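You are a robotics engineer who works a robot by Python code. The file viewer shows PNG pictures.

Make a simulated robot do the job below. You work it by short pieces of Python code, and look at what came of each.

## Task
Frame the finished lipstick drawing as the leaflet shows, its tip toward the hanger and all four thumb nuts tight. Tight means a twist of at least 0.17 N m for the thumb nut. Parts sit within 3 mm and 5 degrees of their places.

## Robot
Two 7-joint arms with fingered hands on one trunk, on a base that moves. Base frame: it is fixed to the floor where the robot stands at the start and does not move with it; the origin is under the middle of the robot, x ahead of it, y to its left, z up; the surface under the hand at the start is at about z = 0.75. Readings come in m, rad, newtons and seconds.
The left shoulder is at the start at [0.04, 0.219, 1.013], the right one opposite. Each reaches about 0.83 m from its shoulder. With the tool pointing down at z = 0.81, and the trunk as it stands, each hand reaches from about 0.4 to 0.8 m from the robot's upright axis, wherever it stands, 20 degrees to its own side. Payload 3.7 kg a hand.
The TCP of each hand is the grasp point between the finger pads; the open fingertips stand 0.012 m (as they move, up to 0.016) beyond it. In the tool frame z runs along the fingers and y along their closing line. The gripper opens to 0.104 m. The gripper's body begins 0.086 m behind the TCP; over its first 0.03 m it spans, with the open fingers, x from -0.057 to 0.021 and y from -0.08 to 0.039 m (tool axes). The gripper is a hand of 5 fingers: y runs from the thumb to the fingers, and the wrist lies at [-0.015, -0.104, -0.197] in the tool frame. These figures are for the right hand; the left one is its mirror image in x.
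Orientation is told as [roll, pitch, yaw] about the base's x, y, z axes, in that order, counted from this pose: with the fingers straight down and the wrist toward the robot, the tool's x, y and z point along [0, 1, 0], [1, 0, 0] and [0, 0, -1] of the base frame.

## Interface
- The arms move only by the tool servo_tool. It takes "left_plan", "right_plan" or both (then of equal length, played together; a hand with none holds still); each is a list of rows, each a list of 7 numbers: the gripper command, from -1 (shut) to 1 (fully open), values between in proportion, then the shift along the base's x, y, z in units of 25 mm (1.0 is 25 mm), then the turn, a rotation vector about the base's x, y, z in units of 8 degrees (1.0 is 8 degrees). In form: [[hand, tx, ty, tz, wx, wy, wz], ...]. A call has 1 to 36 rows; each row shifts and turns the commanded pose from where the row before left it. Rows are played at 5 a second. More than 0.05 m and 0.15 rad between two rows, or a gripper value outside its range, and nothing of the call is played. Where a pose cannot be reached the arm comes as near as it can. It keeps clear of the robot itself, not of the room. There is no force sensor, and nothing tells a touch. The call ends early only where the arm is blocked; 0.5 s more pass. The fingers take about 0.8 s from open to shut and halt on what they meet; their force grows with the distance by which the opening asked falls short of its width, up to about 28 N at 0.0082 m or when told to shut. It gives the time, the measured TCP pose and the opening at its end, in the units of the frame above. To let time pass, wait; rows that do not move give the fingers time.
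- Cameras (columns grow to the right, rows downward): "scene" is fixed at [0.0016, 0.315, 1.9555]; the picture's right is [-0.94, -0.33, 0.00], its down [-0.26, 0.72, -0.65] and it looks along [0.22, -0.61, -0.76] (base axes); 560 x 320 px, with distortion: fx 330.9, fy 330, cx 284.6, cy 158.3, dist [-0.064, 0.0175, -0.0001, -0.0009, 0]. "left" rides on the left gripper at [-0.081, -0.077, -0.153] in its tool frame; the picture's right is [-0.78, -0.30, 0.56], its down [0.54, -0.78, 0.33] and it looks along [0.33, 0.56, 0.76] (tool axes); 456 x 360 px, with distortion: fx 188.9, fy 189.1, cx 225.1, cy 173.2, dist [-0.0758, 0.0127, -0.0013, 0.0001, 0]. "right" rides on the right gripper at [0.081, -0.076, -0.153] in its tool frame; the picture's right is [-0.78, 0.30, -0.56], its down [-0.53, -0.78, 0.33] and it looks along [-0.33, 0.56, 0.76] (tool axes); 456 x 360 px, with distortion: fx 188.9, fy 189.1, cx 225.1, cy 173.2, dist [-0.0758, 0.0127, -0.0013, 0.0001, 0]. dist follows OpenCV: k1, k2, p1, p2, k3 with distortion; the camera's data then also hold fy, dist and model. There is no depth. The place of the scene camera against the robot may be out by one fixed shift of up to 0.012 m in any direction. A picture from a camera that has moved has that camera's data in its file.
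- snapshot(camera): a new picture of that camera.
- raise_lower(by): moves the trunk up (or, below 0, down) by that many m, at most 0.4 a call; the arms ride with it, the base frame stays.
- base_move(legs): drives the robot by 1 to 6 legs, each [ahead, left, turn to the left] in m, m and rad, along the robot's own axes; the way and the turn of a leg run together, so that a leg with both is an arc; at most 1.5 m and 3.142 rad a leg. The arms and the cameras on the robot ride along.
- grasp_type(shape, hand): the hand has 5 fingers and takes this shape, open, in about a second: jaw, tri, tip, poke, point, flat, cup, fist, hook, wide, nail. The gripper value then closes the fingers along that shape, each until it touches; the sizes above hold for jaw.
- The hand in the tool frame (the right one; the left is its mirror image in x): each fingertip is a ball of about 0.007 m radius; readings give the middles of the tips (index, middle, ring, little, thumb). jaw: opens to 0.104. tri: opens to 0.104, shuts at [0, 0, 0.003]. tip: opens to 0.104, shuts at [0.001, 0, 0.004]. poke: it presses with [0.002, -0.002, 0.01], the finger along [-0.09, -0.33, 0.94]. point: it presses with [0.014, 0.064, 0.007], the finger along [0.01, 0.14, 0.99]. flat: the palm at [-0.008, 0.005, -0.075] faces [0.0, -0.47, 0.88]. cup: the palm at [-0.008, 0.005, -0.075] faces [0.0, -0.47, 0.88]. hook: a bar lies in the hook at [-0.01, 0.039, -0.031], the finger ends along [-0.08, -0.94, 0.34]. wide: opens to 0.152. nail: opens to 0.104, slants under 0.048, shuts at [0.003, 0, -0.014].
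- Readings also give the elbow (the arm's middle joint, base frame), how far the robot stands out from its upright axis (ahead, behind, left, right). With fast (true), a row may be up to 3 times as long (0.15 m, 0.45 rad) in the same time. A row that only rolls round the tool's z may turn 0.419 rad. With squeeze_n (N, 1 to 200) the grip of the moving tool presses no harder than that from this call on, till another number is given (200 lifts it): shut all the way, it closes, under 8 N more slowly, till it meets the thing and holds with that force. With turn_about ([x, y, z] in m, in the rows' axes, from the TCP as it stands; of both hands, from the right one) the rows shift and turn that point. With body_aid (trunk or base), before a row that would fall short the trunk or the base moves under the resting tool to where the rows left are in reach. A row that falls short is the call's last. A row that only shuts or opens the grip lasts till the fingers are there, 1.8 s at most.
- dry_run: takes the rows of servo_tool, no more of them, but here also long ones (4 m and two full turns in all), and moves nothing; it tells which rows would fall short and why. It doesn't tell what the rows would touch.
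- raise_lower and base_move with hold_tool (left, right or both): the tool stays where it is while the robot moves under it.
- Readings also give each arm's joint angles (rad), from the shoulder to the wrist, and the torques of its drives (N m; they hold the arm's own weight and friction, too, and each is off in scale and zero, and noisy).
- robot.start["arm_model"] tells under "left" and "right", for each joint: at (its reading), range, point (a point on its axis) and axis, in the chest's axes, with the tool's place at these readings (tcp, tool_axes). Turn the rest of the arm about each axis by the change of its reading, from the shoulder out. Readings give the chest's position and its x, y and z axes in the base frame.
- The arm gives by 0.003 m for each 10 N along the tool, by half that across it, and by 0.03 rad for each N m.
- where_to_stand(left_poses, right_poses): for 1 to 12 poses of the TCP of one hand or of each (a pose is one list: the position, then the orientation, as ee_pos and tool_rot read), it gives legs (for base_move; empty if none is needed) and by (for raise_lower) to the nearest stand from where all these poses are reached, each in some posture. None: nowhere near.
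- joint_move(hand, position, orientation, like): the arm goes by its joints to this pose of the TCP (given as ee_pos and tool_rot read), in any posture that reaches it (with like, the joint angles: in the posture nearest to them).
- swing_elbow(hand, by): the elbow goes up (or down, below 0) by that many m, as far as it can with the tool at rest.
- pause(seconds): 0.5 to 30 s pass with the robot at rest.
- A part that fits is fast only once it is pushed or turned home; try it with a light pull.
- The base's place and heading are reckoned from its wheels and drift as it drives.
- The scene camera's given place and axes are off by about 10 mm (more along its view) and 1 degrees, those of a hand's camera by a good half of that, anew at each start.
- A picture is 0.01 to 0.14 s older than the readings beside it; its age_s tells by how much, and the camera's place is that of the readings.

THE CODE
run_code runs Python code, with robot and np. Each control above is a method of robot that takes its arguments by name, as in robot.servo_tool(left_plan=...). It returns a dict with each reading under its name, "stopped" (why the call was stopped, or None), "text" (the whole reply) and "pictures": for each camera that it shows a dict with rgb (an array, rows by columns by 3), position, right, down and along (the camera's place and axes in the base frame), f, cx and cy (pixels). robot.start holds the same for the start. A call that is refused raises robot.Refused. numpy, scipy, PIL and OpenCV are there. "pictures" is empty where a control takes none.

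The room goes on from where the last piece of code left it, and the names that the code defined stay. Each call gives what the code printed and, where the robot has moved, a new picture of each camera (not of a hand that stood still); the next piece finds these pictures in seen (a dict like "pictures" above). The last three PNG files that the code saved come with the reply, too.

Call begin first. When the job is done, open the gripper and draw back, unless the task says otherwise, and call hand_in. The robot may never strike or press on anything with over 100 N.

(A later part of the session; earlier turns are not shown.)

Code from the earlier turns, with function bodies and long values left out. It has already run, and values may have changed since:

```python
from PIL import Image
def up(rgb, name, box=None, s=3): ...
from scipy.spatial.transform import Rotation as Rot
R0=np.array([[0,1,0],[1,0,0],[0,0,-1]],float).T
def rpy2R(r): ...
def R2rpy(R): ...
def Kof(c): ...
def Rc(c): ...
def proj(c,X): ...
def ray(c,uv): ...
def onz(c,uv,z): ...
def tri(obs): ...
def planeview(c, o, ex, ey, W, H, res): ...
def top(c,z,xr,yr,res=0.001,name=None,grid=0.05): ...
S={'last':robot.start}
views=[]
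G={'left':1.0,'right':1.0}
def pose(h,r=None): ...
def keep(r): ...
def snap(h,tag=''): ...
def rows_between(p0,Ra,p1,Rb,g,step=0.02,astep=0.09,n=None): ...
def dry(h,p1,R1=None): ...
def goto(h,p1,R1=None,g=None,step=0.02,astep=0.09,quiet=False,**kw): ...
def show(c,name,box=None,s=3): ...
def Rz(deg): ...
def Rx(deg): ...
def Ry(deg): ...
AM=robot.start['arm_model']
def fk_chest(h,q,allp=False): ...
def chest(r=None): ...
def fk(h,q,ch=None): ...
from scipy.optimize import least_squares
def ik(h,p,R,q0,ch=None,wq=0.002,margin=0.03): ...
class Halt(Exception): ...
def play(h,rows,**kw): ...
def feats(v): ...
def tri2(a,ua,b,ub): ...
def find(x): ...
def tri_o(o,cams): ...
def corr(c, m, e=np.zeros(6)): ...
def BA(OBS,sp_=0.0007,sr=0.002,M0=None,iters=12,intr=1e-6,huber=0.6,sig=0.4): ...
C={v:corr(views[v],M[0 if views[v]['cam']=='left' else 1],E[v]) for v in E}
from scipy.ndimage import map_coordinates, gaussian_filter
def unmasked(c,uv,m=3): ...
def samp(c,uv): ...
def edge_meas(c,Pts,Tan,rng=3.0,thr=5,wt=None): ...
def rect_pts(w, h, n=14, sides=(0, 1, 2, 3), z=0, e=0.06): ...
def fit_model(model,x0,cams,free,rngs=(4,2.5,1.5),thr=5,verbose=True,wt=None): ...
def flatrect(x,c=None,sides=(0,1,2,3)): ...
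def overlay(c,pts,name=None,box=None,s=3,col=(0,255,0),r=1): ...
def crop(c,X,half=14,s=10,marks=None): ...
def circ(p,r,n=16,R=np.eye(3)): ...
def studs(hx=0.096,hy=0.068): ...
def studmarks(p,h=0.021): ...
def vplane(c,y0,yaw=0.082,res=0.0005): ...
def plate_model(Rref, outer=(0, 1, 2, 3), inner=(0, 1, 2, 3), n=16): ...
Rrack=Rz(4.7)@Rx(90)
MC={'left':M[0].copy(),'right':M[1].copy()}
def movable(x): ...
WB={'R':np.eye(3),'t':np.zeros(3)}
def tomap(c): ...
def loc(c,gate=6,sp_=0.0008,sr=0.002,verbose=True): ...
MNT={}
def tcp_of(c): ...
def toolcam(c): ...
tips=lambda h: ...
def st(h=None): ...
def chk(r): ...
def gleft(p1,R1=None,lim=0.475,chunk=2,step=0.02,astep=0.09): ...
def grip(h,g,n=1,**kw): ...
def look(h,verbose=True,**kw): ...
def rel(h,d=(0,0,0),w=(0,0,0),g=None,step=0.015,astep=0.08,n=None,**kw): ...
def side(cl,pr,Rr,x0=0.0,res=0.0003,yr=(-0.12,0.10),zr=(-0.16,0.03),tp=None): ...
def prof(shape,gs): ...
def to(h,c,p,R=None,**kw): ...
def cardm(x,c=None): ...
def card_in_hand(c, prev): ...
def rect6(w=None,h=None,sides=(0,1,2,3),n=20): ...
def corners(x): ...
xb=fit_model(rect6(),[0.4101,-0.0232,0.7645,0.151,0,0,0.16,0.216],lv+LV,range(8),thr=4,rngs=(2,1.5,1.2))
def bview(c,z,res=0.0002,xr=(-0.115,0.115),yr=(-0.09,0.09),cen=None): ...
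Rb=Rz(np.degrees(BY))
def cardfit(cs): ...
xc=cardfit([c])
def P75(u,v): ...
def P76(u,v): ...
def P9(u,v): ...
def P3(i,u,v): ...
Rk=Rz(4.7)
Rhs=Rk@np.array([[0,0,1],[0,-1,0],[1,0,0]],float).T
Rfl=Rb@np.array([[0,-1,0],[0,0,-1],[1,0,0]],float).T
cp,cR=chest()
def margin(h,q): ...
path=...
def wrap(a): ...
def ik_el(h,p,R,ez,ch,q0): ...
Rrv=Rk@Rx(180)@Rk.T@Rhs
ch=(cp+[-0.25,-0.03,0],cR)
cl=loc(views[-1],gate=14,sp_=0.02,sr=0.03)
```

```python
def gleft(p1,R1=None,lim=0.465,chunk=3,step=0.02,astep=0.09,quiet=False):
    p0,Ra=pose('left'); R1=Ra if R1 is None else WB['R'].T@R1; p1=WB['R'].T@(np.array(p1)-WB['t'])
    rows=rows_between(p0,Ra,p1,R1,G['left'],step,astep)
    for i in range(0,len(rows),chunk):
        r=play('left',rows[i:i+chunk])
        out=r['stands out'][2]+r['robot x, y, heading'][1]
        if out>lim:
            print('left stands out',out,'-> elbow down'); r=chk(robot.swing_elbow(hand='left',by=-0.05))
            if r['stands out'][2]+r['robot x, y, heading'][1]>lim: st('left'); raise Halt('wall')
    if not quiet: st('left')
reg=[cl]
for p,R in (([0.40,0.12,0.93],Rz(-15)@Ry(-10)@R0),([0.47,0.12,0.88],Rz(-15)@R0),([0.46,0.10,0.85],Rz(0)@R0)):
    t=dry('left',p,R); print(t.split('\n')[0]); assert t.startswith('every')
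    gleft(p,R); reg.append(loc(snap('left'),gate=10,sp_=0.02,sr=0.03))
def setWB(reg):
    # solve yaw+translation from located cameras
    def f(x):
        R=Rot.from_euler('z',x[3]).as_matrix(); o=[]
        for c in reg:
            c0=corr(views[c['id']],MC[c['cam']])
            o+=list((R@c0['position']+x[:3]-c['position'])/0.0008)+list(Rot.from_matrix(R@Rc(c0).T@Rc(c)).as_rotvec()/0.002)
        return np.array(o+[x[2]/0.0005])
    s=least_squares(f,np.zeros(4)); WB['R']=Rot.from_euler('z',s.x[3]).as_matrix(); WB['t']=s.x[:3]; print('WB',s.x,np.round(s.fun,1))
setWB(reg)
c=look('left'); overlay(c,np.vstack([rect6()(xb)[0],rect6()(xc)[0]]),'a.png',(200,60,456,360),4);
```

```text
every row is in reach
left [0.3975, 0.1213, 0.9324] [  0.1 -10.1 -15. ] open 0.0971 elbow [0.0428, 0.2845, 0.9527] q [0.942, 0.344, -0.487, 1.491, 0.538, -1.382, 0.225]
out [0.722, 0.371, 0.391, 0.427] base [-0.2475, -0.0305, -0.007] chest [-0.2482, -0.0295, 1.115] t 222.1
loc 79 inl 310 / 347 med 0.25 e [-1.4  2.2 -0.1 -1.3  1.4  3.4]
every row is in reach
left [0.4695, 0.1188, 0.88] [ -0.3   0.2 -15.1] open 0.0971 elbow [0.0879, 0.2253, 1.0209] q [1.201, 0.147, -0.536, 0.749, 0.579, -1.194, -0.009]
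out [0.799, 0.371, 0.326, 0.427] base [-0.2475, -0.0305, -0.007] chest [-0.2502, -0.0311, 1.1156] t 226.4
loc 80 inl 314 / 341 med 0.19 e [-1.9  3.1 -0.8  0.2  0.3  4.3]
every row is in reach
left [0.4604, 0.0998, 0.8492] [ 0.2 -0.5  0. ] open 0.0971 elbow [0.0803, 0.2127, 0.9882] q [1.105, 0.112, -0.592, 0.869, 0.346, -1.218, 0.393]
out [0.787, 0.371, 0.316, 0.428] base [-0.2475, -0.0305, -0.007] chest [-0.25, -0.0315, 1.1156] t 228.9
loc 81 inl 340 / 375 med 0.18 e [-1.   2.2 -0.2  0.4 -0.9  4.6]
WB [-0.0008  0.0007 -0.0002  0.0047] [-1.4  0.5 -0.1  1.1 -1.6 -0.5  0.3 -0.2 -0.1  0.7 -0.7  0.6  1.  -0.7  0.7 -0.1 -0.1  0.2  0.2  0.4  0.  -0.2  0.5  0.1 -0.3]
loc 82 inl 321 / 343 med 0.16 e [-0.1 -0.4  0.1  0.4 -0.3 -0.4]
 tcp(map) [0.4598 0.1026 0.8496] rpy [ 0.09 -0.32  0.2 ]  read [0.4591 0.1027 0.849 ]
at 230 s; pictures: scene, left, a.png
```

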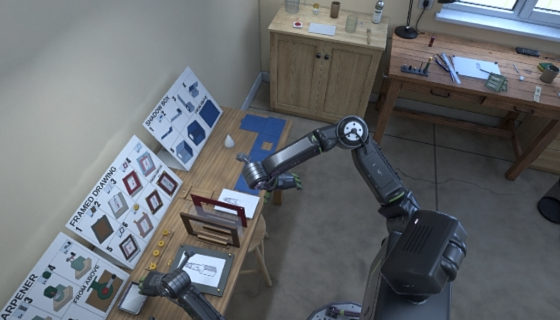

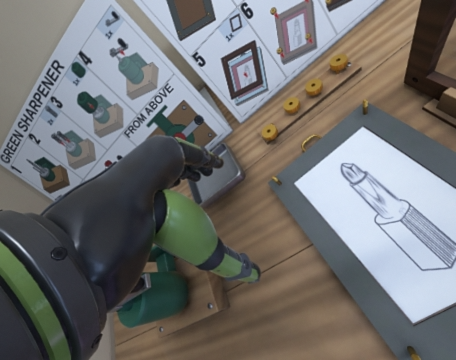

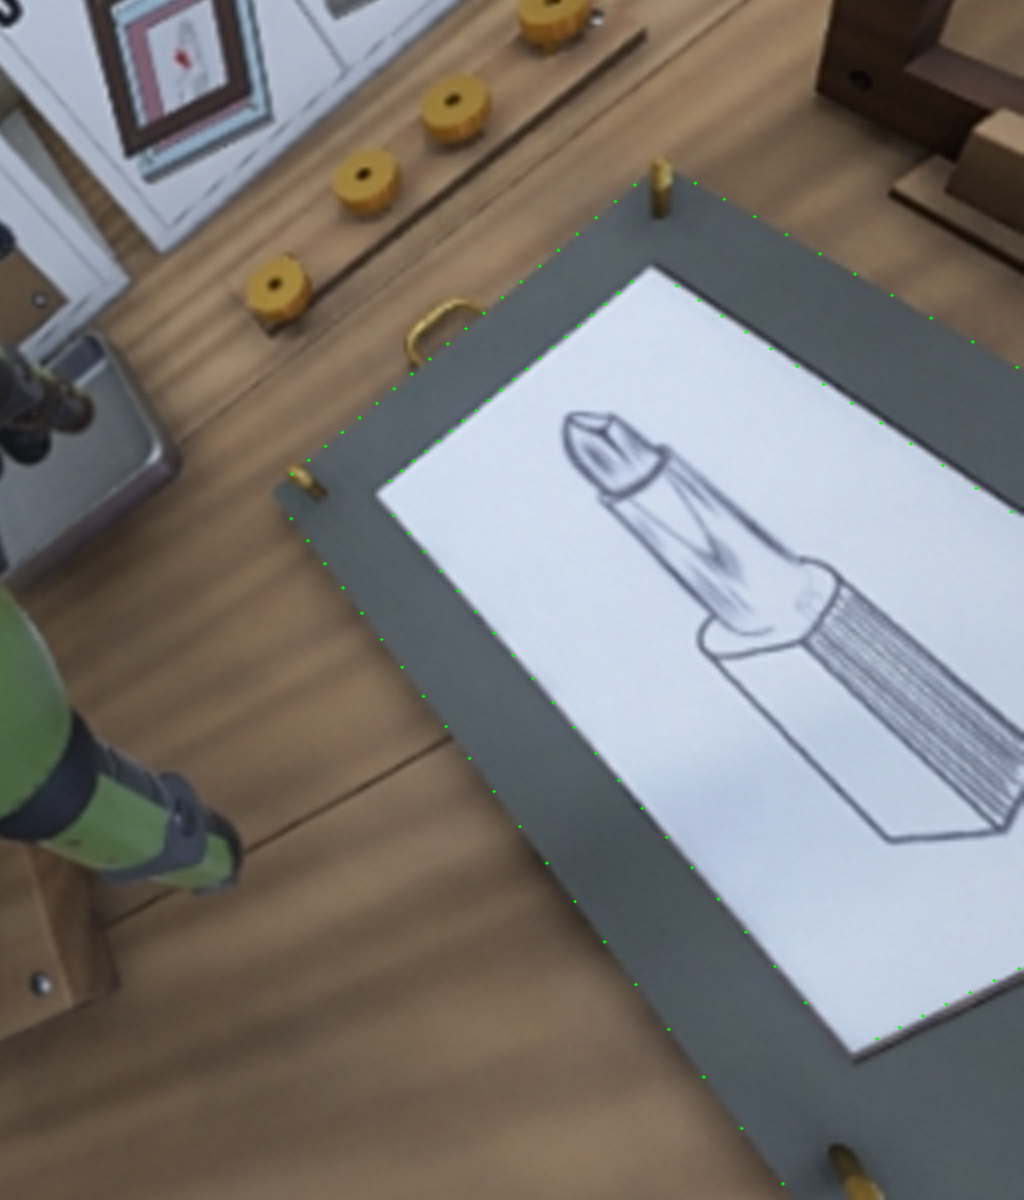

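```python
gleft([0.40,0.12,0.97],Rz(-15)@Ry(-15)@R0,quiet=True)
gleft([0.30,0.02,0.98],Rz(-35)@Ry(-25)@R0)
def m2b(p,R=None): 
    pb=WB['R'].T@(np.array(p,float)-WB['t']); return pb if R is None else (pb,WB['R'].T@R)
def gright(p,R=None,**kw):
    pb=m2b(p); return goto('right',pb,None if R is None else WB['R'].T@R,**kw)
print(dry('right',[0.14,-0.45,1.05]))
gright([0.14,-0.45,1.05]); st('right')
p1=np.array([0.20,-0.42,0.98]); q1,_,e=ik_el('right',p1,Rrv,1.08,chest(),np.array([1.0,1.0,-1.7,1.7,1.15,0.6,-1.5])); print(q1,e)
q0=np.array(S['last']['right_joint angles'])
for s in np.linspace(0,1,6):
    p,R,pts=fk('right',q0+(q1-q0)*s); print(np.round(p,2),'cam',np.round(p+R@MNT['right'][0],2),'wrist',np.round(pts[5],2),'el',np.round(pts[3],2))
```

```text
left [0.2971, 0.0181, 0.9809] [  0.  -25.  -34.8] open 0.0971 elbow [0.016, 0.2924, 0.9171] q [0.78, 0.375, -0.504, 1.97, 0.654, -1.304, 0.223]
out [0.619, 0.371, 0.398, 0.427] base [-0.2475, -0.0305, -0.007] chest [-0.249, -0.0304, 1.1162] t 239.1
every row is in reach
right fingertips at the last pose, as now bent (base frame): [[0.116, -0.503, 1.047], [0.101, -0.495, 1.046], [0.087, -0.487, 1.05], [0.075, -0.477, 1.069], [0.171, -0.397, 1.05]]
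right at [ 0.1378 -0.4497  1.05  ] err mm [-0.9  1.7 -0.2] deg [0. 0. 0.] open 0.0992 q [2.508, 0.909, -2.423, 1.742, -1.375, 2.025, -0.539]
right [0.1378, -0.4497, 1.05] [  -0.2    0.3 -120.3] open 0.0992 elbow [-0.0798, -0.4961, 1.2714] q [2.508, 0.909, -2.423, 1.742, -1.375, 2.025, -0.539]
out [0.62, 0.372, 0.396, 0.541] base [-0.2475, -0.0305, -0.007] chest [-0.2506, -0.0309, 1.1157] t 242.3
[ 1.9675  1.8152 -2.289   1.9018  0.1922  0.6424 -0.4808] 1.2463415923569664e-08
[ 0.14 -0.45  1.05] cam [ 0.25 -0.42  1.21] wrist [ 0.18 -0.35  1.25] el [-0.08 -0.49  1.27]
[ 0.12 -0.38  0.98] cam [ 0.23 -0.44  1.12] wrist [ 0.17 -0.4   1.19] el [-0.1  -0.53  1.22]
[ 0.12 -0.31  0.96] cam [ 0.21 -0.46  1.05] wrist [ 0.15 -0.44  1.14] el [-0.13 -0.55  1.18]
[ 0.15 -0.29  0.98] cam [ 0.17 -0.48  0.99] wrist [ 0.11 -0.48  1.08] el [-0.17 -0.56  1.13]
[ 0.18 -0.33  1.  ] cam [ 0.12 -0.5   0.94] wrist [ 0.07 -0.52  1.04] el [-0.21 -0.57  1.1 ]
[ 0.2  -0.42  0.98] cam [ 0.05 -0.52  0.9 ] wrist [ 0.01 -0.54  1.  ] el [-0.27 -0.56  1.08]
at 242 s; pictures: scene, right, left
```

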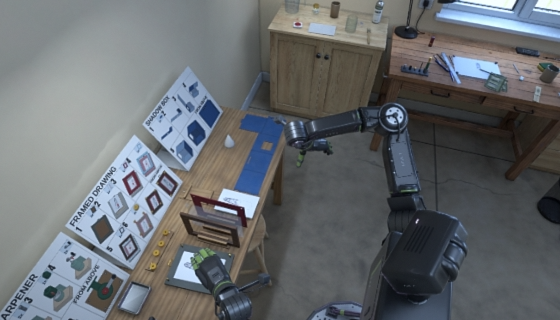

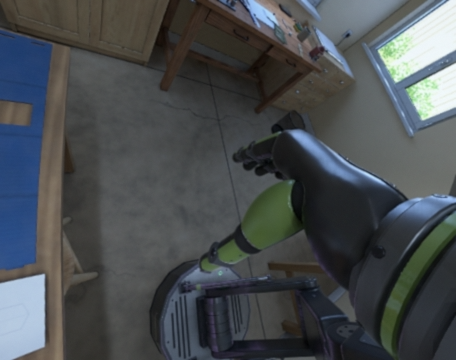

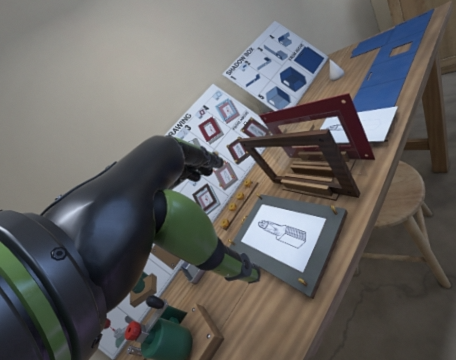

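```python
p1=np.array([0.19,-0.32,0.97]); q1,_,e=ik_el('right',p1,Rrv,1.05,chest(),np.array([1.0,1.0,-1.7,1.7,1.15,0.6,-1.5])); print(q1,e)
r=chk(robot.joint_move(hand='right',position=[float(a) for a in p1],orientation=[float(a) for a in R2rpy(WB['R'].T@Rrv)],like=[float(a) for a in q1])); st('right')
print(np.degrees(Rot.from_matrix(pose('right')[1]@Rrv.T).as_rotvec()))
def drypath(h,wps,step=0.05,astep=0.2):
    p,R=pose(h); rows=[]; marks=[]
    for p1,R1 in wps:
        p1,R1=m2b(p1,R1); rows+=rows_between(p,R,p1,R1,G[h],step,astep); marks.append(len(rows)); p,R=p1,R1
    print(marks,robot.dry_run(**{h+'_plan':[[float(x) for x in q] for q in rows]})['text'])
drypath('right',[(Rk@[0.25,-0.268,0.819],Rrv),(Rk@[0.305,-0.268,0.819],Rrv),(Rk@[0.305,-0.268,1.01],Rrv),([0.312,-0.05,1.0],Rfl),([0.312,-0.05,0.79],Ry(8)@Rfl)])
```

```text
[ 2.3306  1.8427 -2.7005  2.1875  0.2891  0.3122 -0.6966] 1.0436465891419282e-12
right [0.1901, -0.3208, 0.9699] [-89.8  -0.2  94.4] open 0.0992 elbow [-0.2388, -0.5661, 1.1008] q [1.761, 1.702, -2.248, 2.201, 0.826, 0.405, -1.178]
out [0.62, 0.372, 0.396, 0.605] base [-0.2475, -0.0305, -0.007] chest [-0.2494, -0.0316, 1.1153] t 247.9
[ 0.1586  0.1734 -0.2763]
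[4, 6, 10, 18, 23] every row is in reach
right fingertips at the last pose, as now bent (base frame): [[0.308, -0.057, 0.731], [0.307, -0.04, 0.731], [0.3, -0.025, 0.731], [0.28, -0.012, 0.737], [0.322, -0.052, 0.849]]
at 248 s; pictures: scene, right
```

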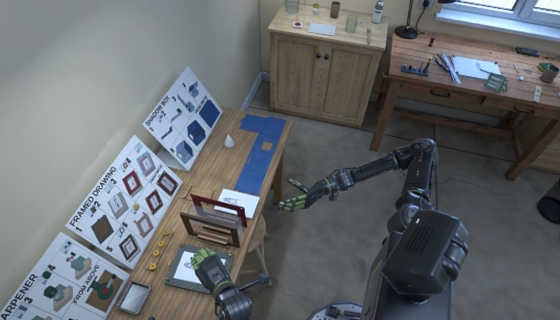

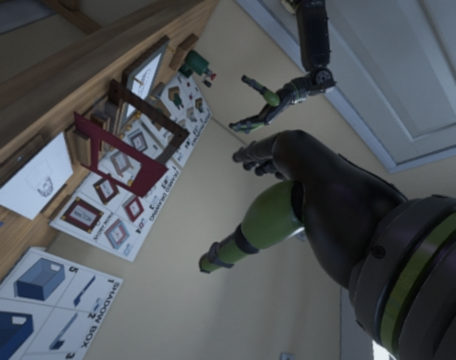

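```python
grip('right',-0.66,1,squeeze_n=20)
gright(Rk@[0.22,-0.268,0.86],Rrv); gright(Rk@[0.262,-0.2685,0.819],Rrv); st('right')
cr=look('right'); cl=look('left'); print('rack',Rk.T@cr['p'])
def wtips(h,c): return c['p']+tips(h)@c['R'].T
T=wtips('right',cr); print(T@Rk)
def plate_outline(cen,R,w=0.16,h=0.215,n=14): return rect_pts(w,h,n)[0]@R.T+cen
matc=Rk@[0.4045,-0.2685,0.8345]; matR=Rk@Rx(90-1.4)
overlay(cr,np.vstack([plate_outline(matc,matR),T]),'a.png',None,3);
overlay(cl,np.vstack([plate_outline(matc,matR),T]),'b.png',(280,60,456,240),6);
```

```text
right at [ 0.2399 -0.2487  0.8614] err mm [-1.   2.2  1.2] deg [-0.11 -0.08  0.11] open 0.0169 q [1.26, 1.199, -2.084, 1.957, 1.442, 0.703, -1.861]
right at [ 0.2846 -0.2463  0.8179] err mm [ 1.8  1.9 -1.3] deg [-0.12  0.04  0.11] open 0.0169 q [1.22, 1.025, -2.096, 1.702, 1.405, 0.782, -1.735]
right [0.2846, -0.2463, 0.8179] [-90.    0.1  94.5] open 0.0169 elbow [-0.05, -0.5097, 1.0421] q [1.22, 1.025, -2.096, 1.702, 1.405, 0.782, -1.735]
out [0.62, 0.372, 0.398, 0.557] base [-0.2475, -0.0305, -0.007] chest [-0.2496, -0.0319, 1.1156] t 255.6
loc 83 inl 13 / 20 med 0.43 e [ 0.1 -0.2  0.2  0.1 -0.6 -1.2]
 tcp(map) [ 0.2828 -0.2462  0.8175] rpy [-90.07   0.1   94.73]  read [ 0.2849 -0.2442  0.8177]
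loc 84 inl 114 / 124 med 0.28 e [ 0.2 -0.2  0.1 -0.5  0.1 -0.5]
 tcp(map) [0.2958 0.0204 0.98  ] rpy [ -0.06 -24.89 -34.56]  read [0.2976 0.0203 0.9808]
rack [ 0.2617 -0.2686  0.8175]
[[ 0.2659 -0.2522  0.8124]
 [ 0.2651 -0.2523  0.828 ]
 [ 0.2615 -0.2515  0.8455]
 [ 0.2493 -0.2501  0.8604]
 [ 0.2649 -0.2856  0.817 ]]
at 257 s; pictures: scene, right, a.png, b.png
```

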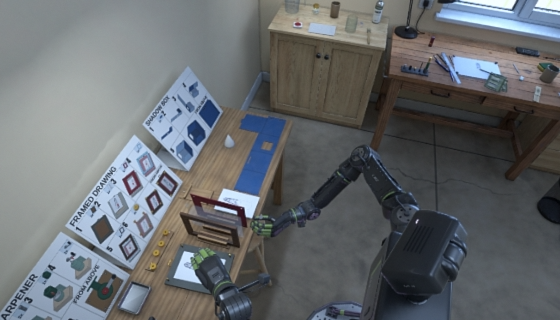

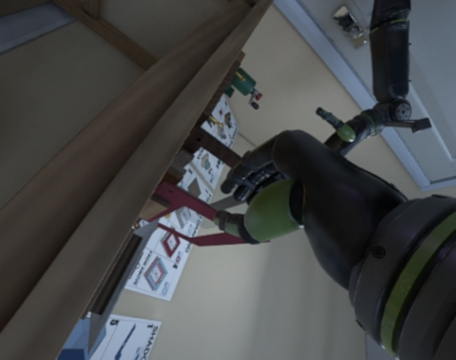

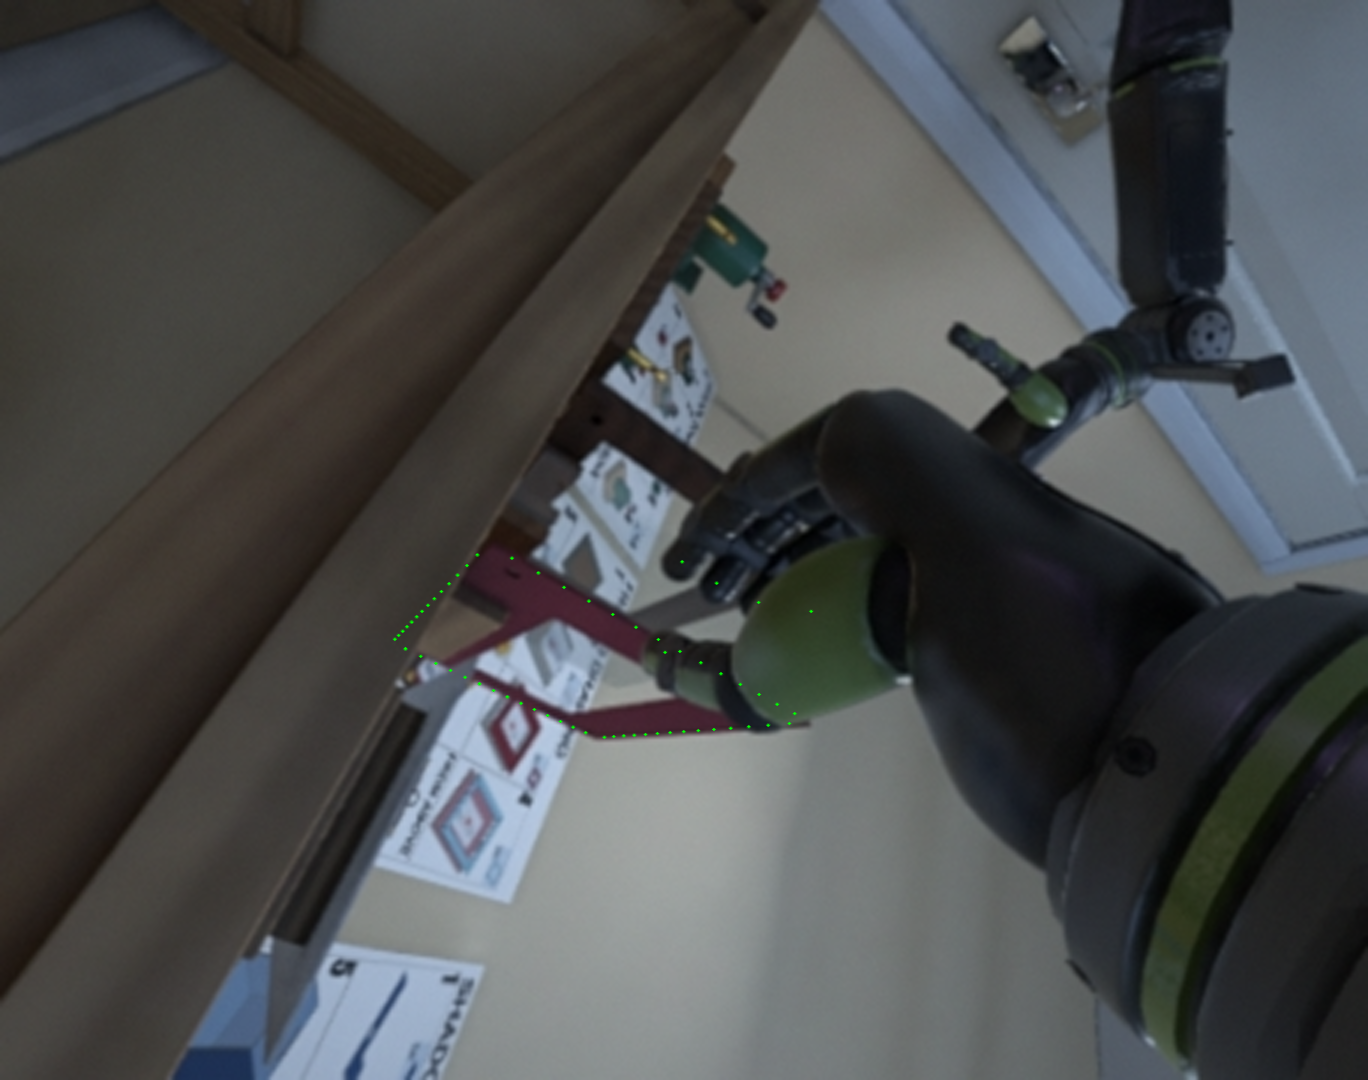

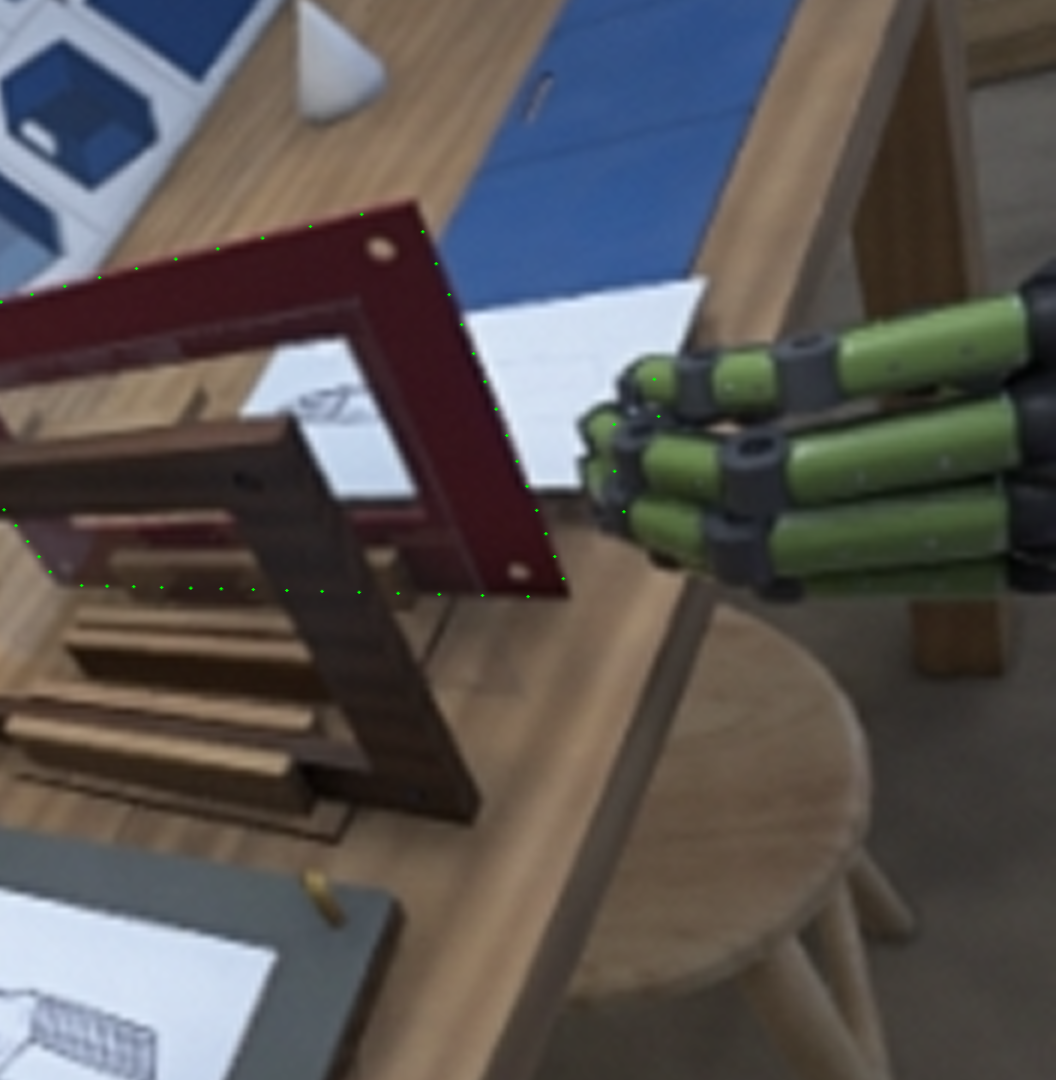

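```python
to('right',cr,Rk@[0.307,-0.2687,0.819],Rrv,step=0.01); cr=look('right'); print('rack',Rk.T@cr['p'])
r=grip('right',-1,1,squeeze_n=20); r=grip('right',-1,2); print(r['right_opening'],r['right_fingertips'])
cl=look('left')
rel('right',[0,0,0.04],step=0.008); cr2=look('right'); cl2=look('left'); print(S['last']['right_opening'],tips('right'))
a=overlay(cl,plate_outline(matc,matR),None,(280,40,456,240),4);b=overlay(cl2,plate_outline(matc+[0,0,0.04],Rk@Rx(90)),None,(280,40,456,240),4)
Image.fromarray(np.hstack([a,b])).save('a.png')
```

```text
loc 85 inl 9 / 15 med 0.52 e [ 0.1 -0.4 -0.  -0.2  0.1 -2. ]
 tcp(map) [ 0.3284 -0.2437  0.8185] rpy [-89.94   0.06  94.18]  read [ 0.3308 -0.2429  0.8187]
rack [ 0.3073 -0.2697  0.8185]
0.0004 [[0.0078, 0.0051, 0.0045], [-0.011, 0.0038, 0.0033], [-0.0265, 0.003, 0.0005], [-0.0427, 0.0023, -0.0122], [0.0009, -0.0075, 0.003]]
loc 86 inl 114 / 124 med 0.29 e [-0.4 -0.   0.1 -0.5 -0.4 -0.5]
 tcp(map) [0.2968 0.0211 0.9799] rpy [ -0.07 -24.9  -34.61]  read [0.2982 0.0215 0.9794]
loc 87 inl 45 / 55 med 0.41 e [ 0.2 -0.8  0.2 -1.2 -0.6 -3.5]
 tcp(map) [ 0.3278 -0.2426  0.8591] rpy [-89.84   0.16  94.14]  read [ 0.3289 -0.2423  0.8588]
loc 88 inl 114 / 122 med 0.29 e [ 0.1 -0.1 -0.6 -0.2  1.7  1.2]
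 tcp(map) [0.2972 0.0206 0.9799] rpy [ -0.14 -24.84 -34.61]  read [0.2979 0.0204 0.9796]
0.0004 [[ 0.0061  0.0036  0.0042]
 [-0.011   0.0038  0.0033]
 [-0.0271  0.002   0.0001]
 [-0.0422  0.001  -0.0122]
 [ 0.0009 -0.0075  0.003 ]]
at 268 s; pictures: scene, right, a.png
```

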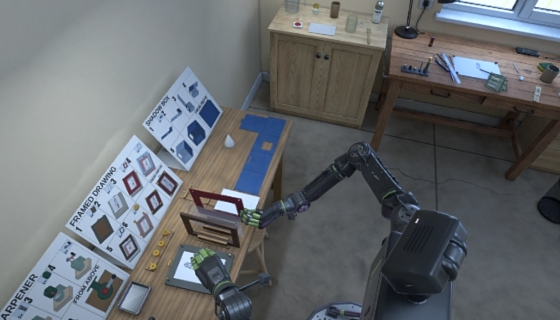

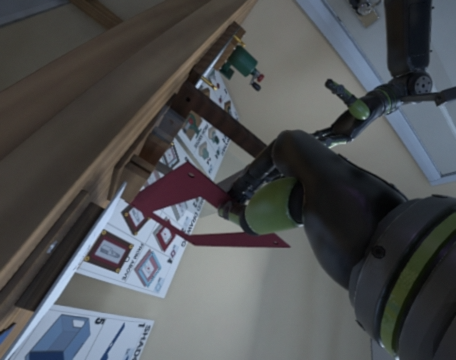

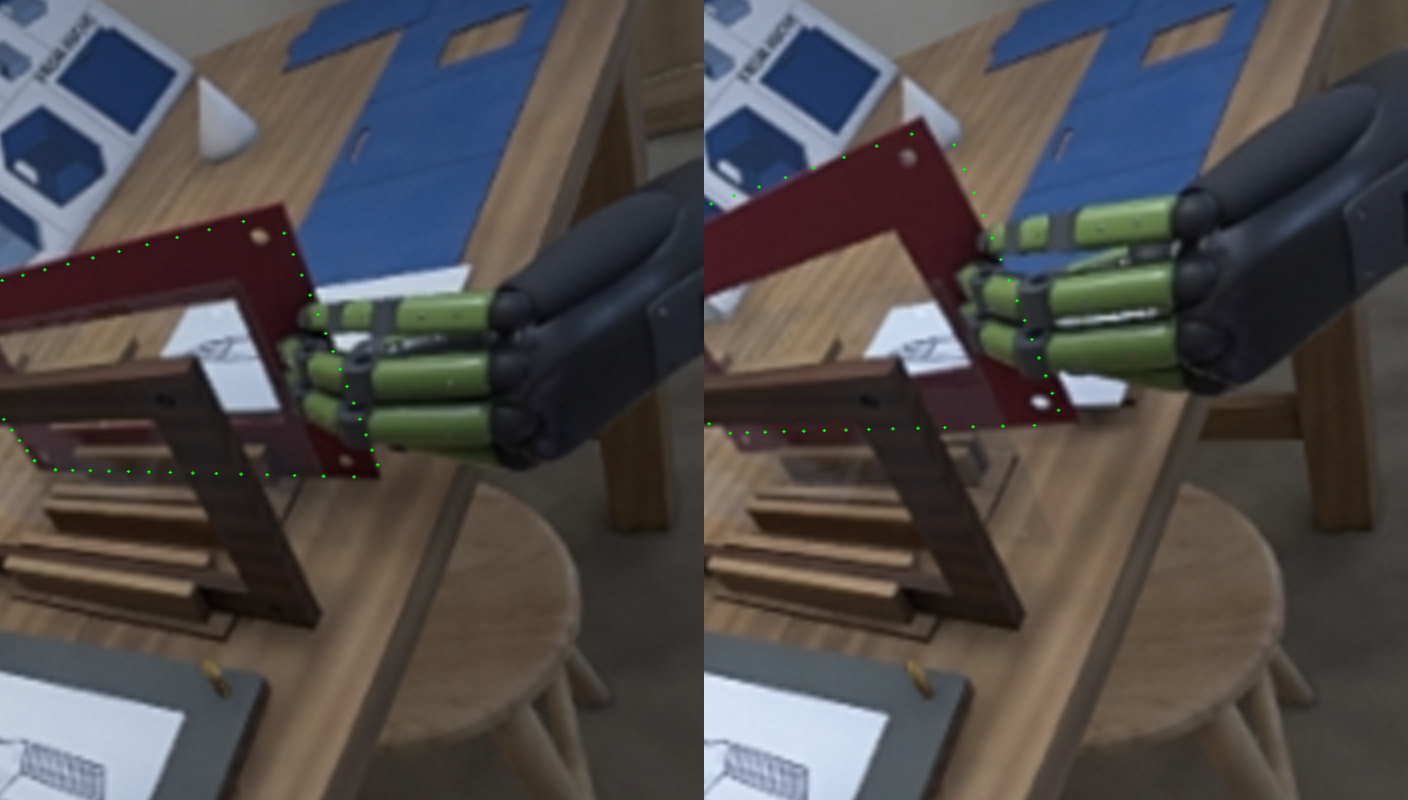

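```python
mm=plate_model(Rrack,outer=(0,1,2),inner=(0,1,2))
x0=[*matc,*(Rk@[-0.024,0,0]),0.16,0.215,0.0025,0.083,0.15]
mat=fit_model(mm,x0,[C[v] for v in (75,76,14,9,7,84,83,12)],[0,1,2,3,4,5,7,9,10],rngs=(5,3,2,1.5))
def redness(c):
    f=c['rgb'].astype(float); return np.clip(((f[...,0]-f[...,1])/(f[...,0]+f[...,1]+10)-0.12)/0.15,0,1)*np.clip((f[...,2]-0.85*f[...,1])/3+0.5,0,1)
def plate_samples(wi,hi,w=0.16,h=0.215,d=0.004):
    ins=np.vstack([rect_pts(w-2*d,h-2*d,24)[0]]+([rect_pts(wi+2*d,hi+2*d,20)[0]] if wi else []))
    out=np.vstack([rect_pts(w+2*d,h+2*d,24)[0]]+([rect_pts(wi-2*d,hi-2*d,20)[0]] if wi else []))
    return ins,out
from scipy.optimize import minimize
def coarse_fit(cams,cen,R,wi,hi,fn=redness,pivot=None):
    ins,out=plate_samples(wi,hi); x=np.zeros(6); piv=np.array(cen if pivot is None else pivot)
    def PR(x): 
        Rw=Rot.from_rotvec(x[3:]*10).as_matrix(); return piv+Rw@(cen-piv)+x[:3],Rw@R
    for sg in (5,2.5,1.2):
        ims=[gaussian_filter(fn(c),sg) for c in cams]
        def cost(x):
            p,Rr=PR(x); s=0
            for c,im in zip(cams,ims):
                for Q,k in ((ins,-1),(out,0.7)):
                    uv=proj(c,Q@Rr.T+p); s+=k*map_coordinates(im,[uv[:,1],uv[:,0]],order=1).mean()
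            return s+(x[:3]@x[:3])*300
        x=minimize(cost,x,method='Nelder-Mead',options=dict(initial_simplex=np.vstack([x,x+np.eye(6)*0.001*sg]),maxfev=700,xatol=1e-4,fatol=1e-4)).x
    return PR(x)
def fit_plate(cams,cen,R,dims,rngs=(3,2,1.5),thr=5,outer=(0,1,2,3),inner=(0,1,2,3),verbose=True):
    m=plate_model(R,outer,inner if dims[3] else (),n=22)
    x=fit_model(m,[*cen,0,0,0,*dims],cams,range(6),rngs=rngs,thr=thr,verbose=verbose)
    return x[:3],Rot.from_rotvec(x[3:6]).as_matrix()@R
MATD=[0.16,0.215,0.0025,mat[9],mat[10]]
def outline(cen,R,dims):
    P_=[rect_pts(dims[0],dims[1],22)[0]]+([rect_pts(dims[3],dims[4],16)[0]] if dims[3] else [])+[circ([a*0.095,b*0.0675,0],0.0035,8) for a in (1,-1) for b in (1,-1)]
    return np.vstack(P_)@R.T+cen
cen,Rm=coarse_fit([cl2,cr2],matc+[0,0,0.035],Rk@Ry(2)@Rx(95),MATD[3],MATD[4])
cen,Rm=fit_plate([cl2,cr2],cen,Rm,MATD)
def intool(c,cen,R):
    t=c['R'].T@(cen-c['p']); Rt=c['R'].T@R
    ref=np.array([[0,0,1],[-1,0,0],[0,-1,0]],float).T
    print('in tool',t,'rot deg about tool xyz',np.round(np.degrees(Rot.from_matrix(Rt@ref.T).as_rotvec()),2),'TCP in plate',R.T@(c['p']-cen)); return t,Rt
ph=intool(cr2,cen,Rm)
a=overlay(cl2,outline(cen,Rm,MATD),None,(260,40,456,240),4);b=overlay(cr2,outline(cen,Rm,MATD),None,(110,100,310,300),4)
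Image.fromarray(np.hstack([a,b])).save('a.png')
```

```text
fit [ 0.4254 -0.2342  0.8339 -0.0155  0.0001  0.0003  0.16    0.2152  0.0025  0.0818  0.1497] n 479 med px 0.18
fit [ 0.4261 -0.2387  0.8649 -0.0083  0.0027 -0.0027  0.16    0.215   0.0025  0.0818  0.1497] n 264 med px 0.25
in tool [-0.0061 -0.0032  0.0983] rot deg about tool xyz [0.51 6.57 2.3 ] TCP in plate [-0.097  -0.0174 -0.0019]
at 268 s; pictures: a.png
```

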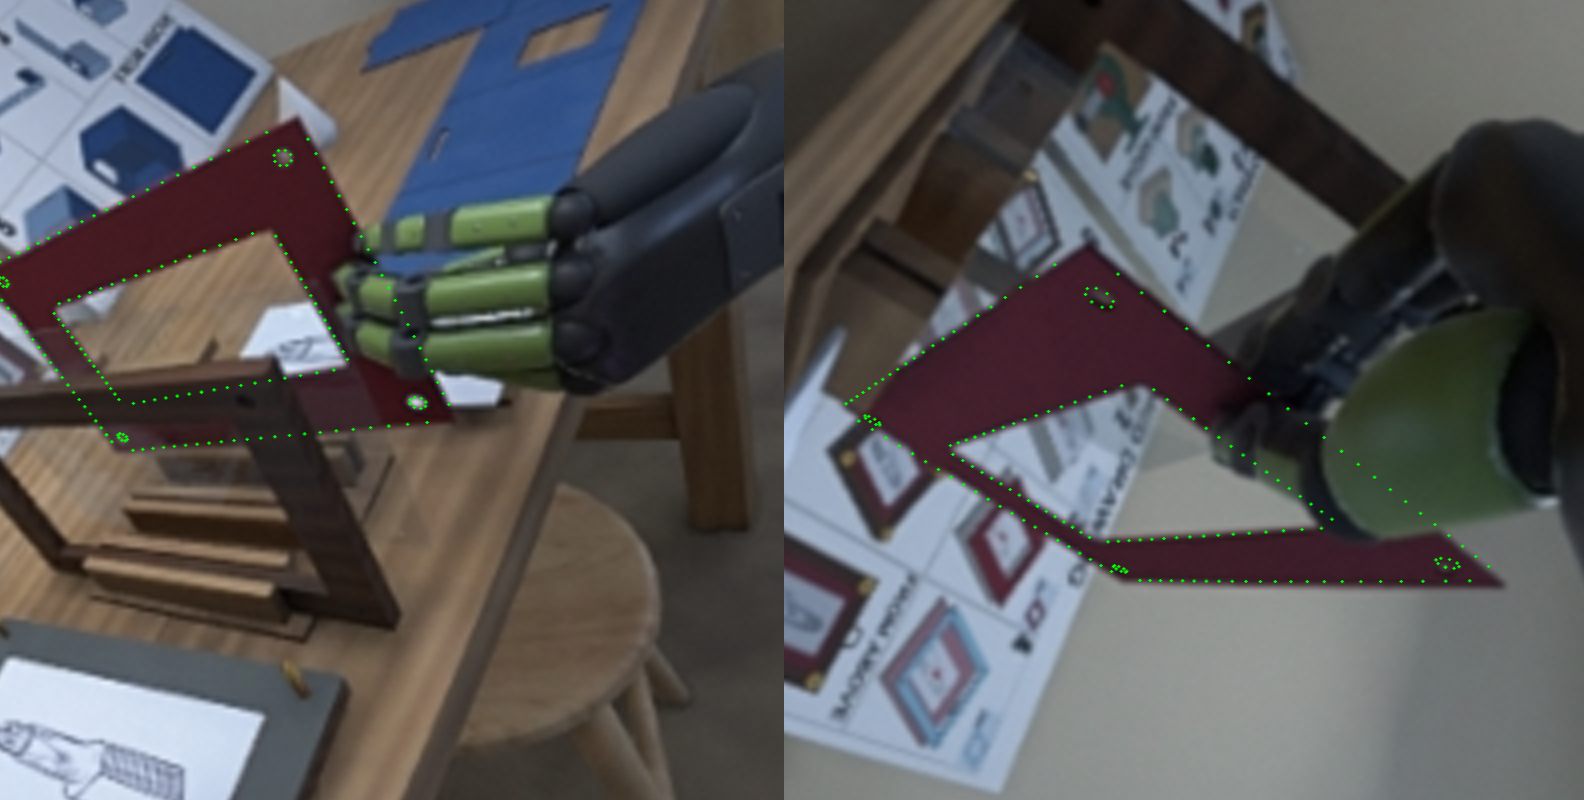

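```python
def track(ph,dims,cams=('left','right'),coarse=False,fn=redness,**kw):
    cr=look('right',False); cs=[cr]+([look('left',False)] if 'left' in cams else [])
    cen=cr['p']+cr['R']@ph[0]; R=cr['R']@ph[1]
    if coarse: cen,R=coarse_fit(cs,cen,R,dims[3],dims[4],fn=fn,pivot=cr['p'])
    cen,R=fit_plate(cs,cen,R,dims,**kw); print('t',S['last']['time_s'],end=' ')
    return intool(cr,cen,R),cen,R,cs
rel('right',[0,0,0.04],step=0.02,squeeze_n=200)
ph,cen,Rm,cs=track(ph,MATD,coarse=True); print(S['last']['right_opening'],tips('right'))
a=overlay(cs[1],outline(cen,Rm,MATD),None,(230,20,456,220),4);b=overlay(cs[0],outline(cen,Rm,MATD),None,(110,100,310,300),4)
Image.fromarray(np.hstack([a,b])).save('a.png')
```

```text
fit [ 0.4253 -0.2482  0.9026 -0.0024 -0.0022 -0.0026  0.16    0.215   0.0025  0.0818  0.1497] n 289 med px 0.32
t 271.3 in tool [-0.0043 -0.0129  0.0975] rot deg about tool xyz [ 6.86  6.47 10.35] TCP in plate [-0.0971 -0.0164  0.0007]
0.0004 [[ 0.007   0.0059  0.0045]
 [-0.0118  0.0038  0.0044]
 [-0.0265  0.002  -0.0009]
 [-0.0422  0.001  -0.0122]
 [ 0.0024 -0.0043  0.0014]]
at 273 s; pictures: scene, right, a.png
```

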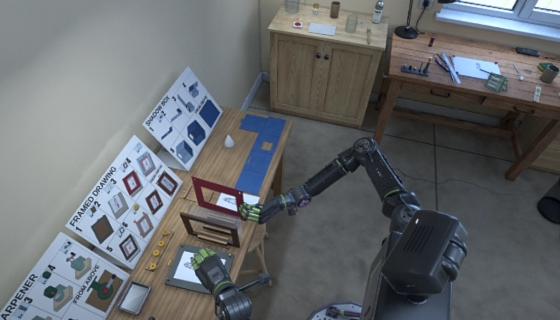

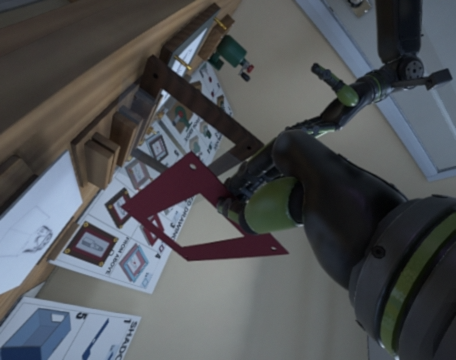

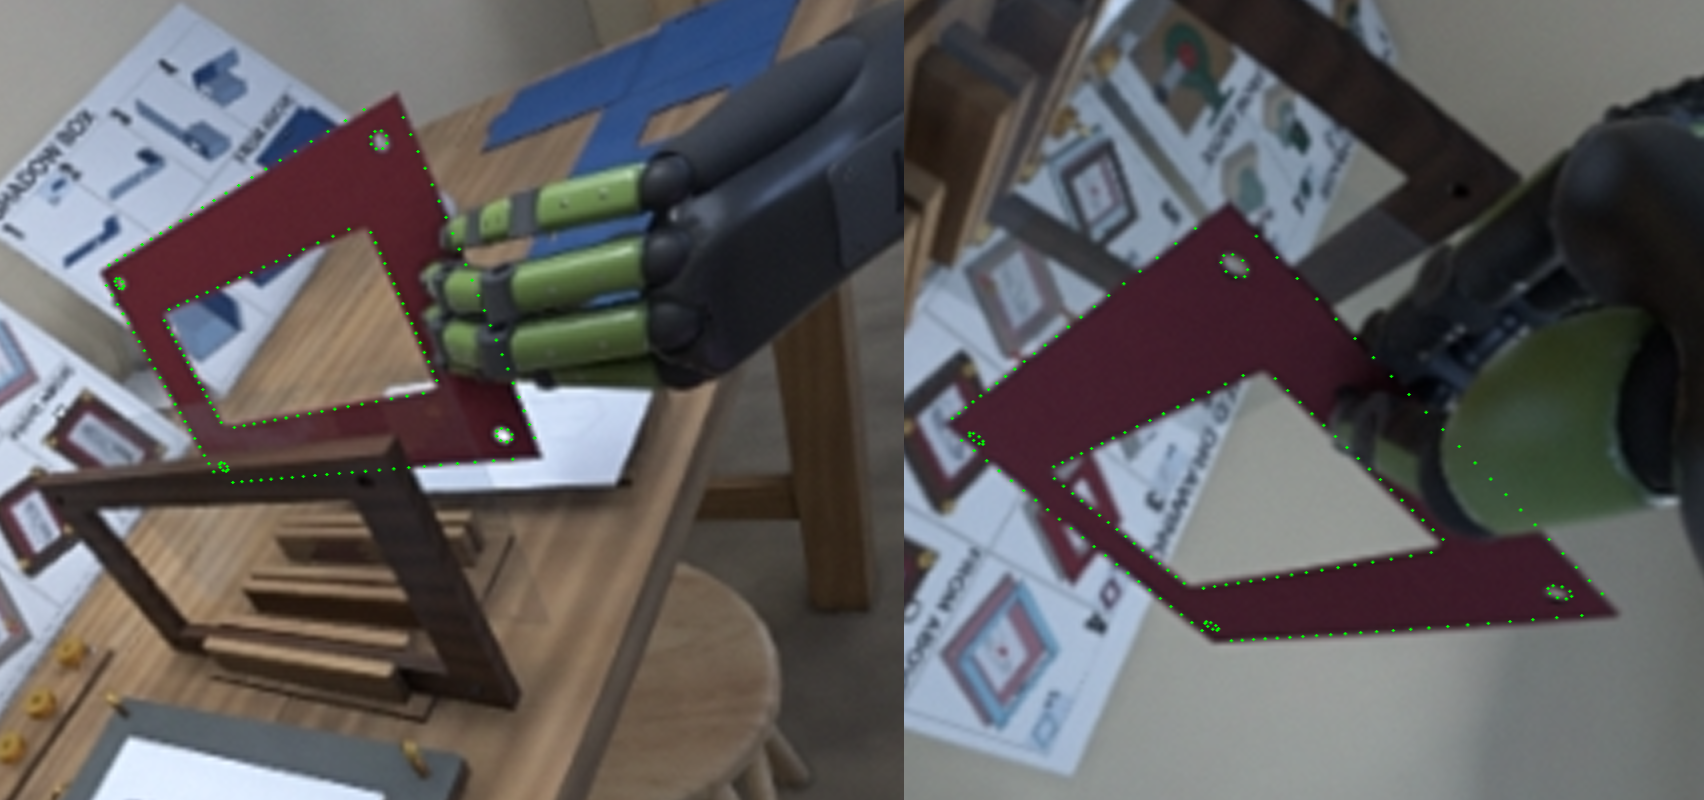

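```python
gleft([0.40,0.19,1.0],Rz(-20)@Ry(-15)@R0)
def plate_to(cen_t,R_t,cen,R,cr,**kw):
    dR=R_t@R.T; p=np.array(cen_t)+dR@(cr['p']-cen)
    return to('right',cr,p,dR@cr['R'],**kw)
rel('right',[0,0,0.12],step=0.02)
cr=look('right',False); cen=cr['p']+cr['R']@ph[0]; Rm=cr['R']@ph[1]; print(cen,outline(cen,Rm,MATD).min(0))
plate_to([0.42,-0.20,1.01],Rb,cen,Rm,cr,astep=0.1); st('right')
ph,cen,Rm,cs=track(ph,MATD,coarse=True); print(cen,np.degrees(Rot.from_matrix(Rm@Rb.T).as_rotvec()))
a=overlay(cs[1],outline(cen,Rm,MATD),None,None,2);b=overlay(cs[0],outline(cen,Rm,MATD),None,None,2)
Image.fromarray(np.hstack([a,b])).save('a.png')
```

```text
left [0.4018, 0.188, 1.0] [ -0.3 -15.4 -20.4] open 0.0972 elbow [0.0399, 0.3347, 0.9877] q [1.025, 0.51, -0.403, 1.473, 0.799, -1.347, 0.035]
out [0.726, 0.371, 0.44, 0.562] base [-0.2475, -0.0305, -0.007] chest [-0.2485, -0.0303, 1.1157] t 279.3
[ 0.4286 -0.2506  1.0215] [ 0.3139 -0.2681  0.9316]
right [0.3262, -0.2303, 1.0138] [  52.4   77.7 -112.7] open 0.0004 elbow [-0.0151, -0.4936, 1.1702] q [1.836, 0.927, -1.833, 2.049, 0.935, -1.072, -2.154]
out [0.726, 0.369, 0.439, 0.53] base [-0.2475, -0.0305, -0.007] chest [-0.249, -0.0303, 1.121] t 287.6
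fit [ 0.4149 -0.1979  1.0087 -0.0056  0.0112  0.0032  0.16    0.215   0.0025  0.0818  0.1497] n 128 med px 0.21
t 287.6 in tool [-0.0063 -0.0115  0.0945] rot deg about tool xyz [4.03 5.72 8.66] TCP in plate [-0.0938 -0.0169 -0.0031]
[ 0.4149 -0.1979  1.0087] [-2.1249  2.5637  0.517 ]
at 289 s; pictures: scene, right, left, a.png
```

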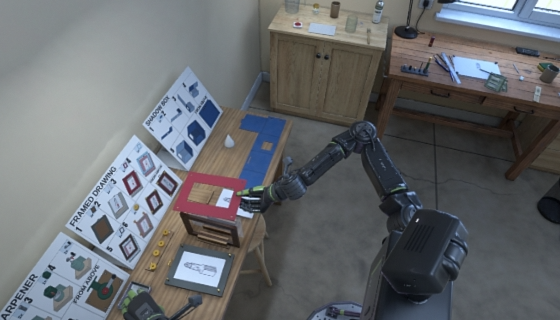

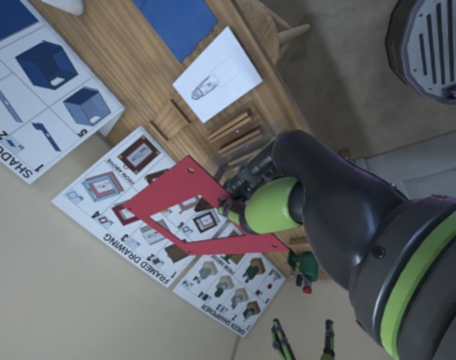

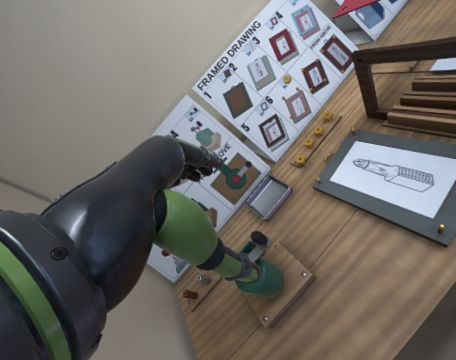

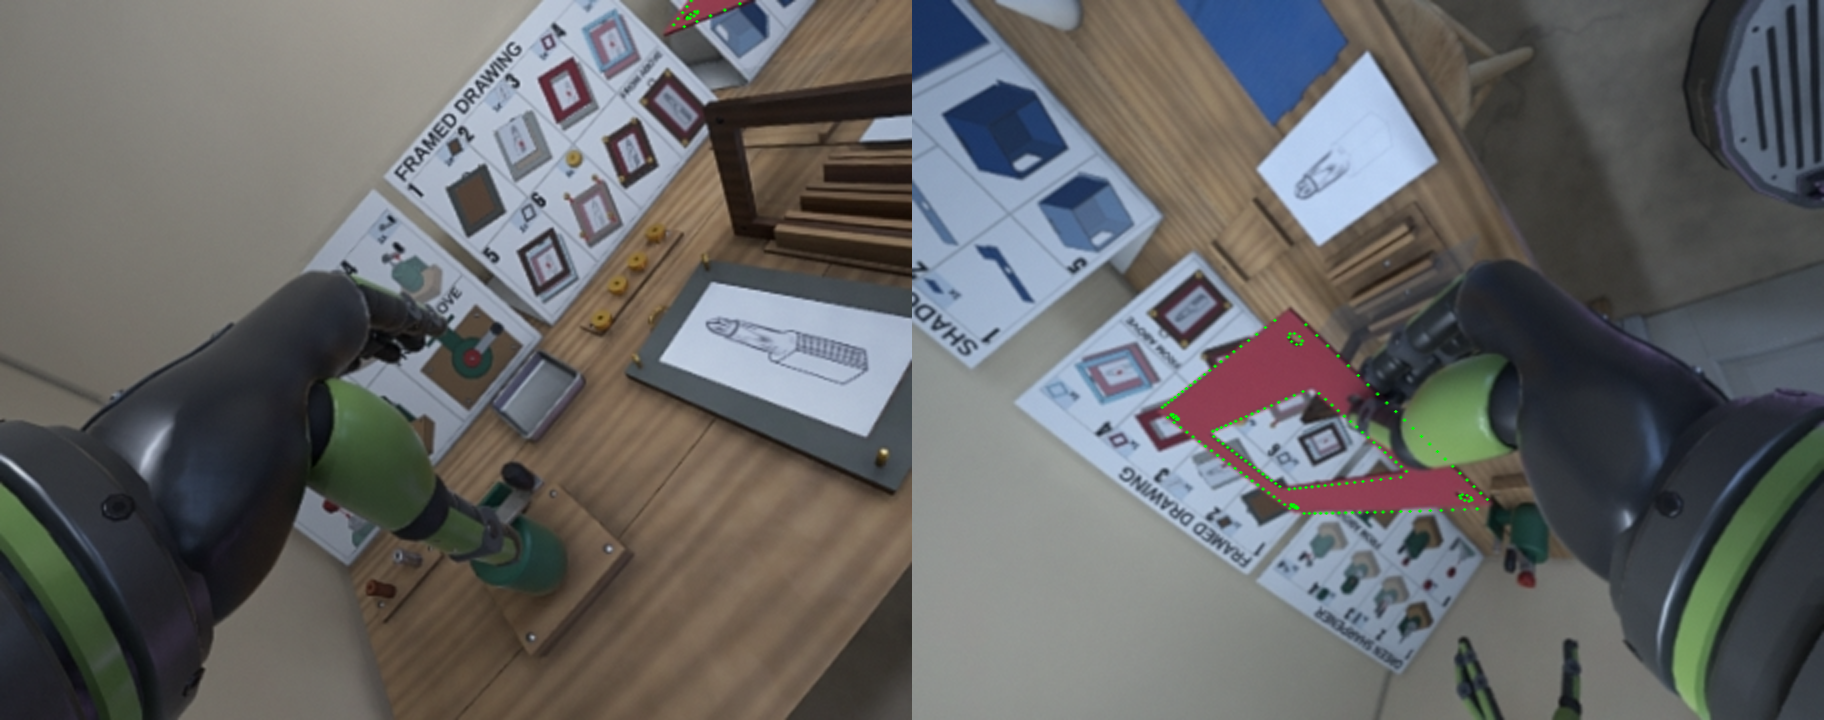

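```python
plate_to([0.410,-0.015,0.99],Rb,cen,Rm,cs[0]); st('right')
rel('right',[0,0,-0.16],step=0.02); st('right')
gleft([0.44,0.13,0.92],Rz(-20)@Ry(-5)@R0)
ph,cen,Rm,cs=track(ph,MATD,coarse=True); print(cen,np.degrees(Rot.from_matrix(Rm@Rb.T).as_rotvec()))
a=overlay(cs[1],outline(cen,Rm,MATD),None,None,2);b=overlay(cs[0],outline(cen,Rm,MATD),None,None,2)
Image.fromarray(np.hstack([a,b])).save('a.png')
```

```text
right [0.3227, -0.0487, 0.9895] [  60.6   80.2 -104.9] open 0.0004 elbow [0.0862, -0.3503, 1.166] q [1.719, 0.379, -1.787, 1.895, 0.777, -1.283, -1.758]
out [0.726, 0.367, 0.44, 0.38] base [-0.2475, -0.0305, -0.007] chest [-0.2487, -0.029, 1.1225] t 294.9
right [0.3212, -0.0476, 0.8275] [  60.8   80.2 -104.7] open 0.0004 elbow [0.0868, -0.3312, 1.0621] q [1.403, 0.312, -1.955, 1.731, 0.393, -1.164, -1.587]
out [0.726, 0.367, 0.44, 0.365] base [-0.2475, -0.0305, -0.007] chest [-0.2486, -0.0289, 1.1225] t 297.0
left [0.441, 0.1244, 0.9188] [  0.2  -5.3 -20.5] open 0.0972 elbow [0.0722, 0.27, 0.9983] q [1.089, 0.291, -0.546, 1.124, 0.672, -1.271, 0.014]
out [0.768, 0.367, 0.375, 0.365] base [-0.2475, -0.0305, -0.007] chest [-0.2483, -0.0295, 1.1225] t 299.6
fit [ 0.4147 -0.0168  0.8256  0.0006 -0.0004  0.0003  0.16    0.215   0.0025  0.0818  0.1497] n 263 med px 0.33
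t 299.6 in tool [-0.0047 -0.0069  0.0993] rot deg about tool xyz [3.33 6.9  5.54] TCP in plate [-0.0982 -0.017  -0.0001]
[ 0.4147 -0.0168  0.8256] [-3.5765  0.2239 -0.8535]
at 302 s; pictures: scene, right, left, a.png
```

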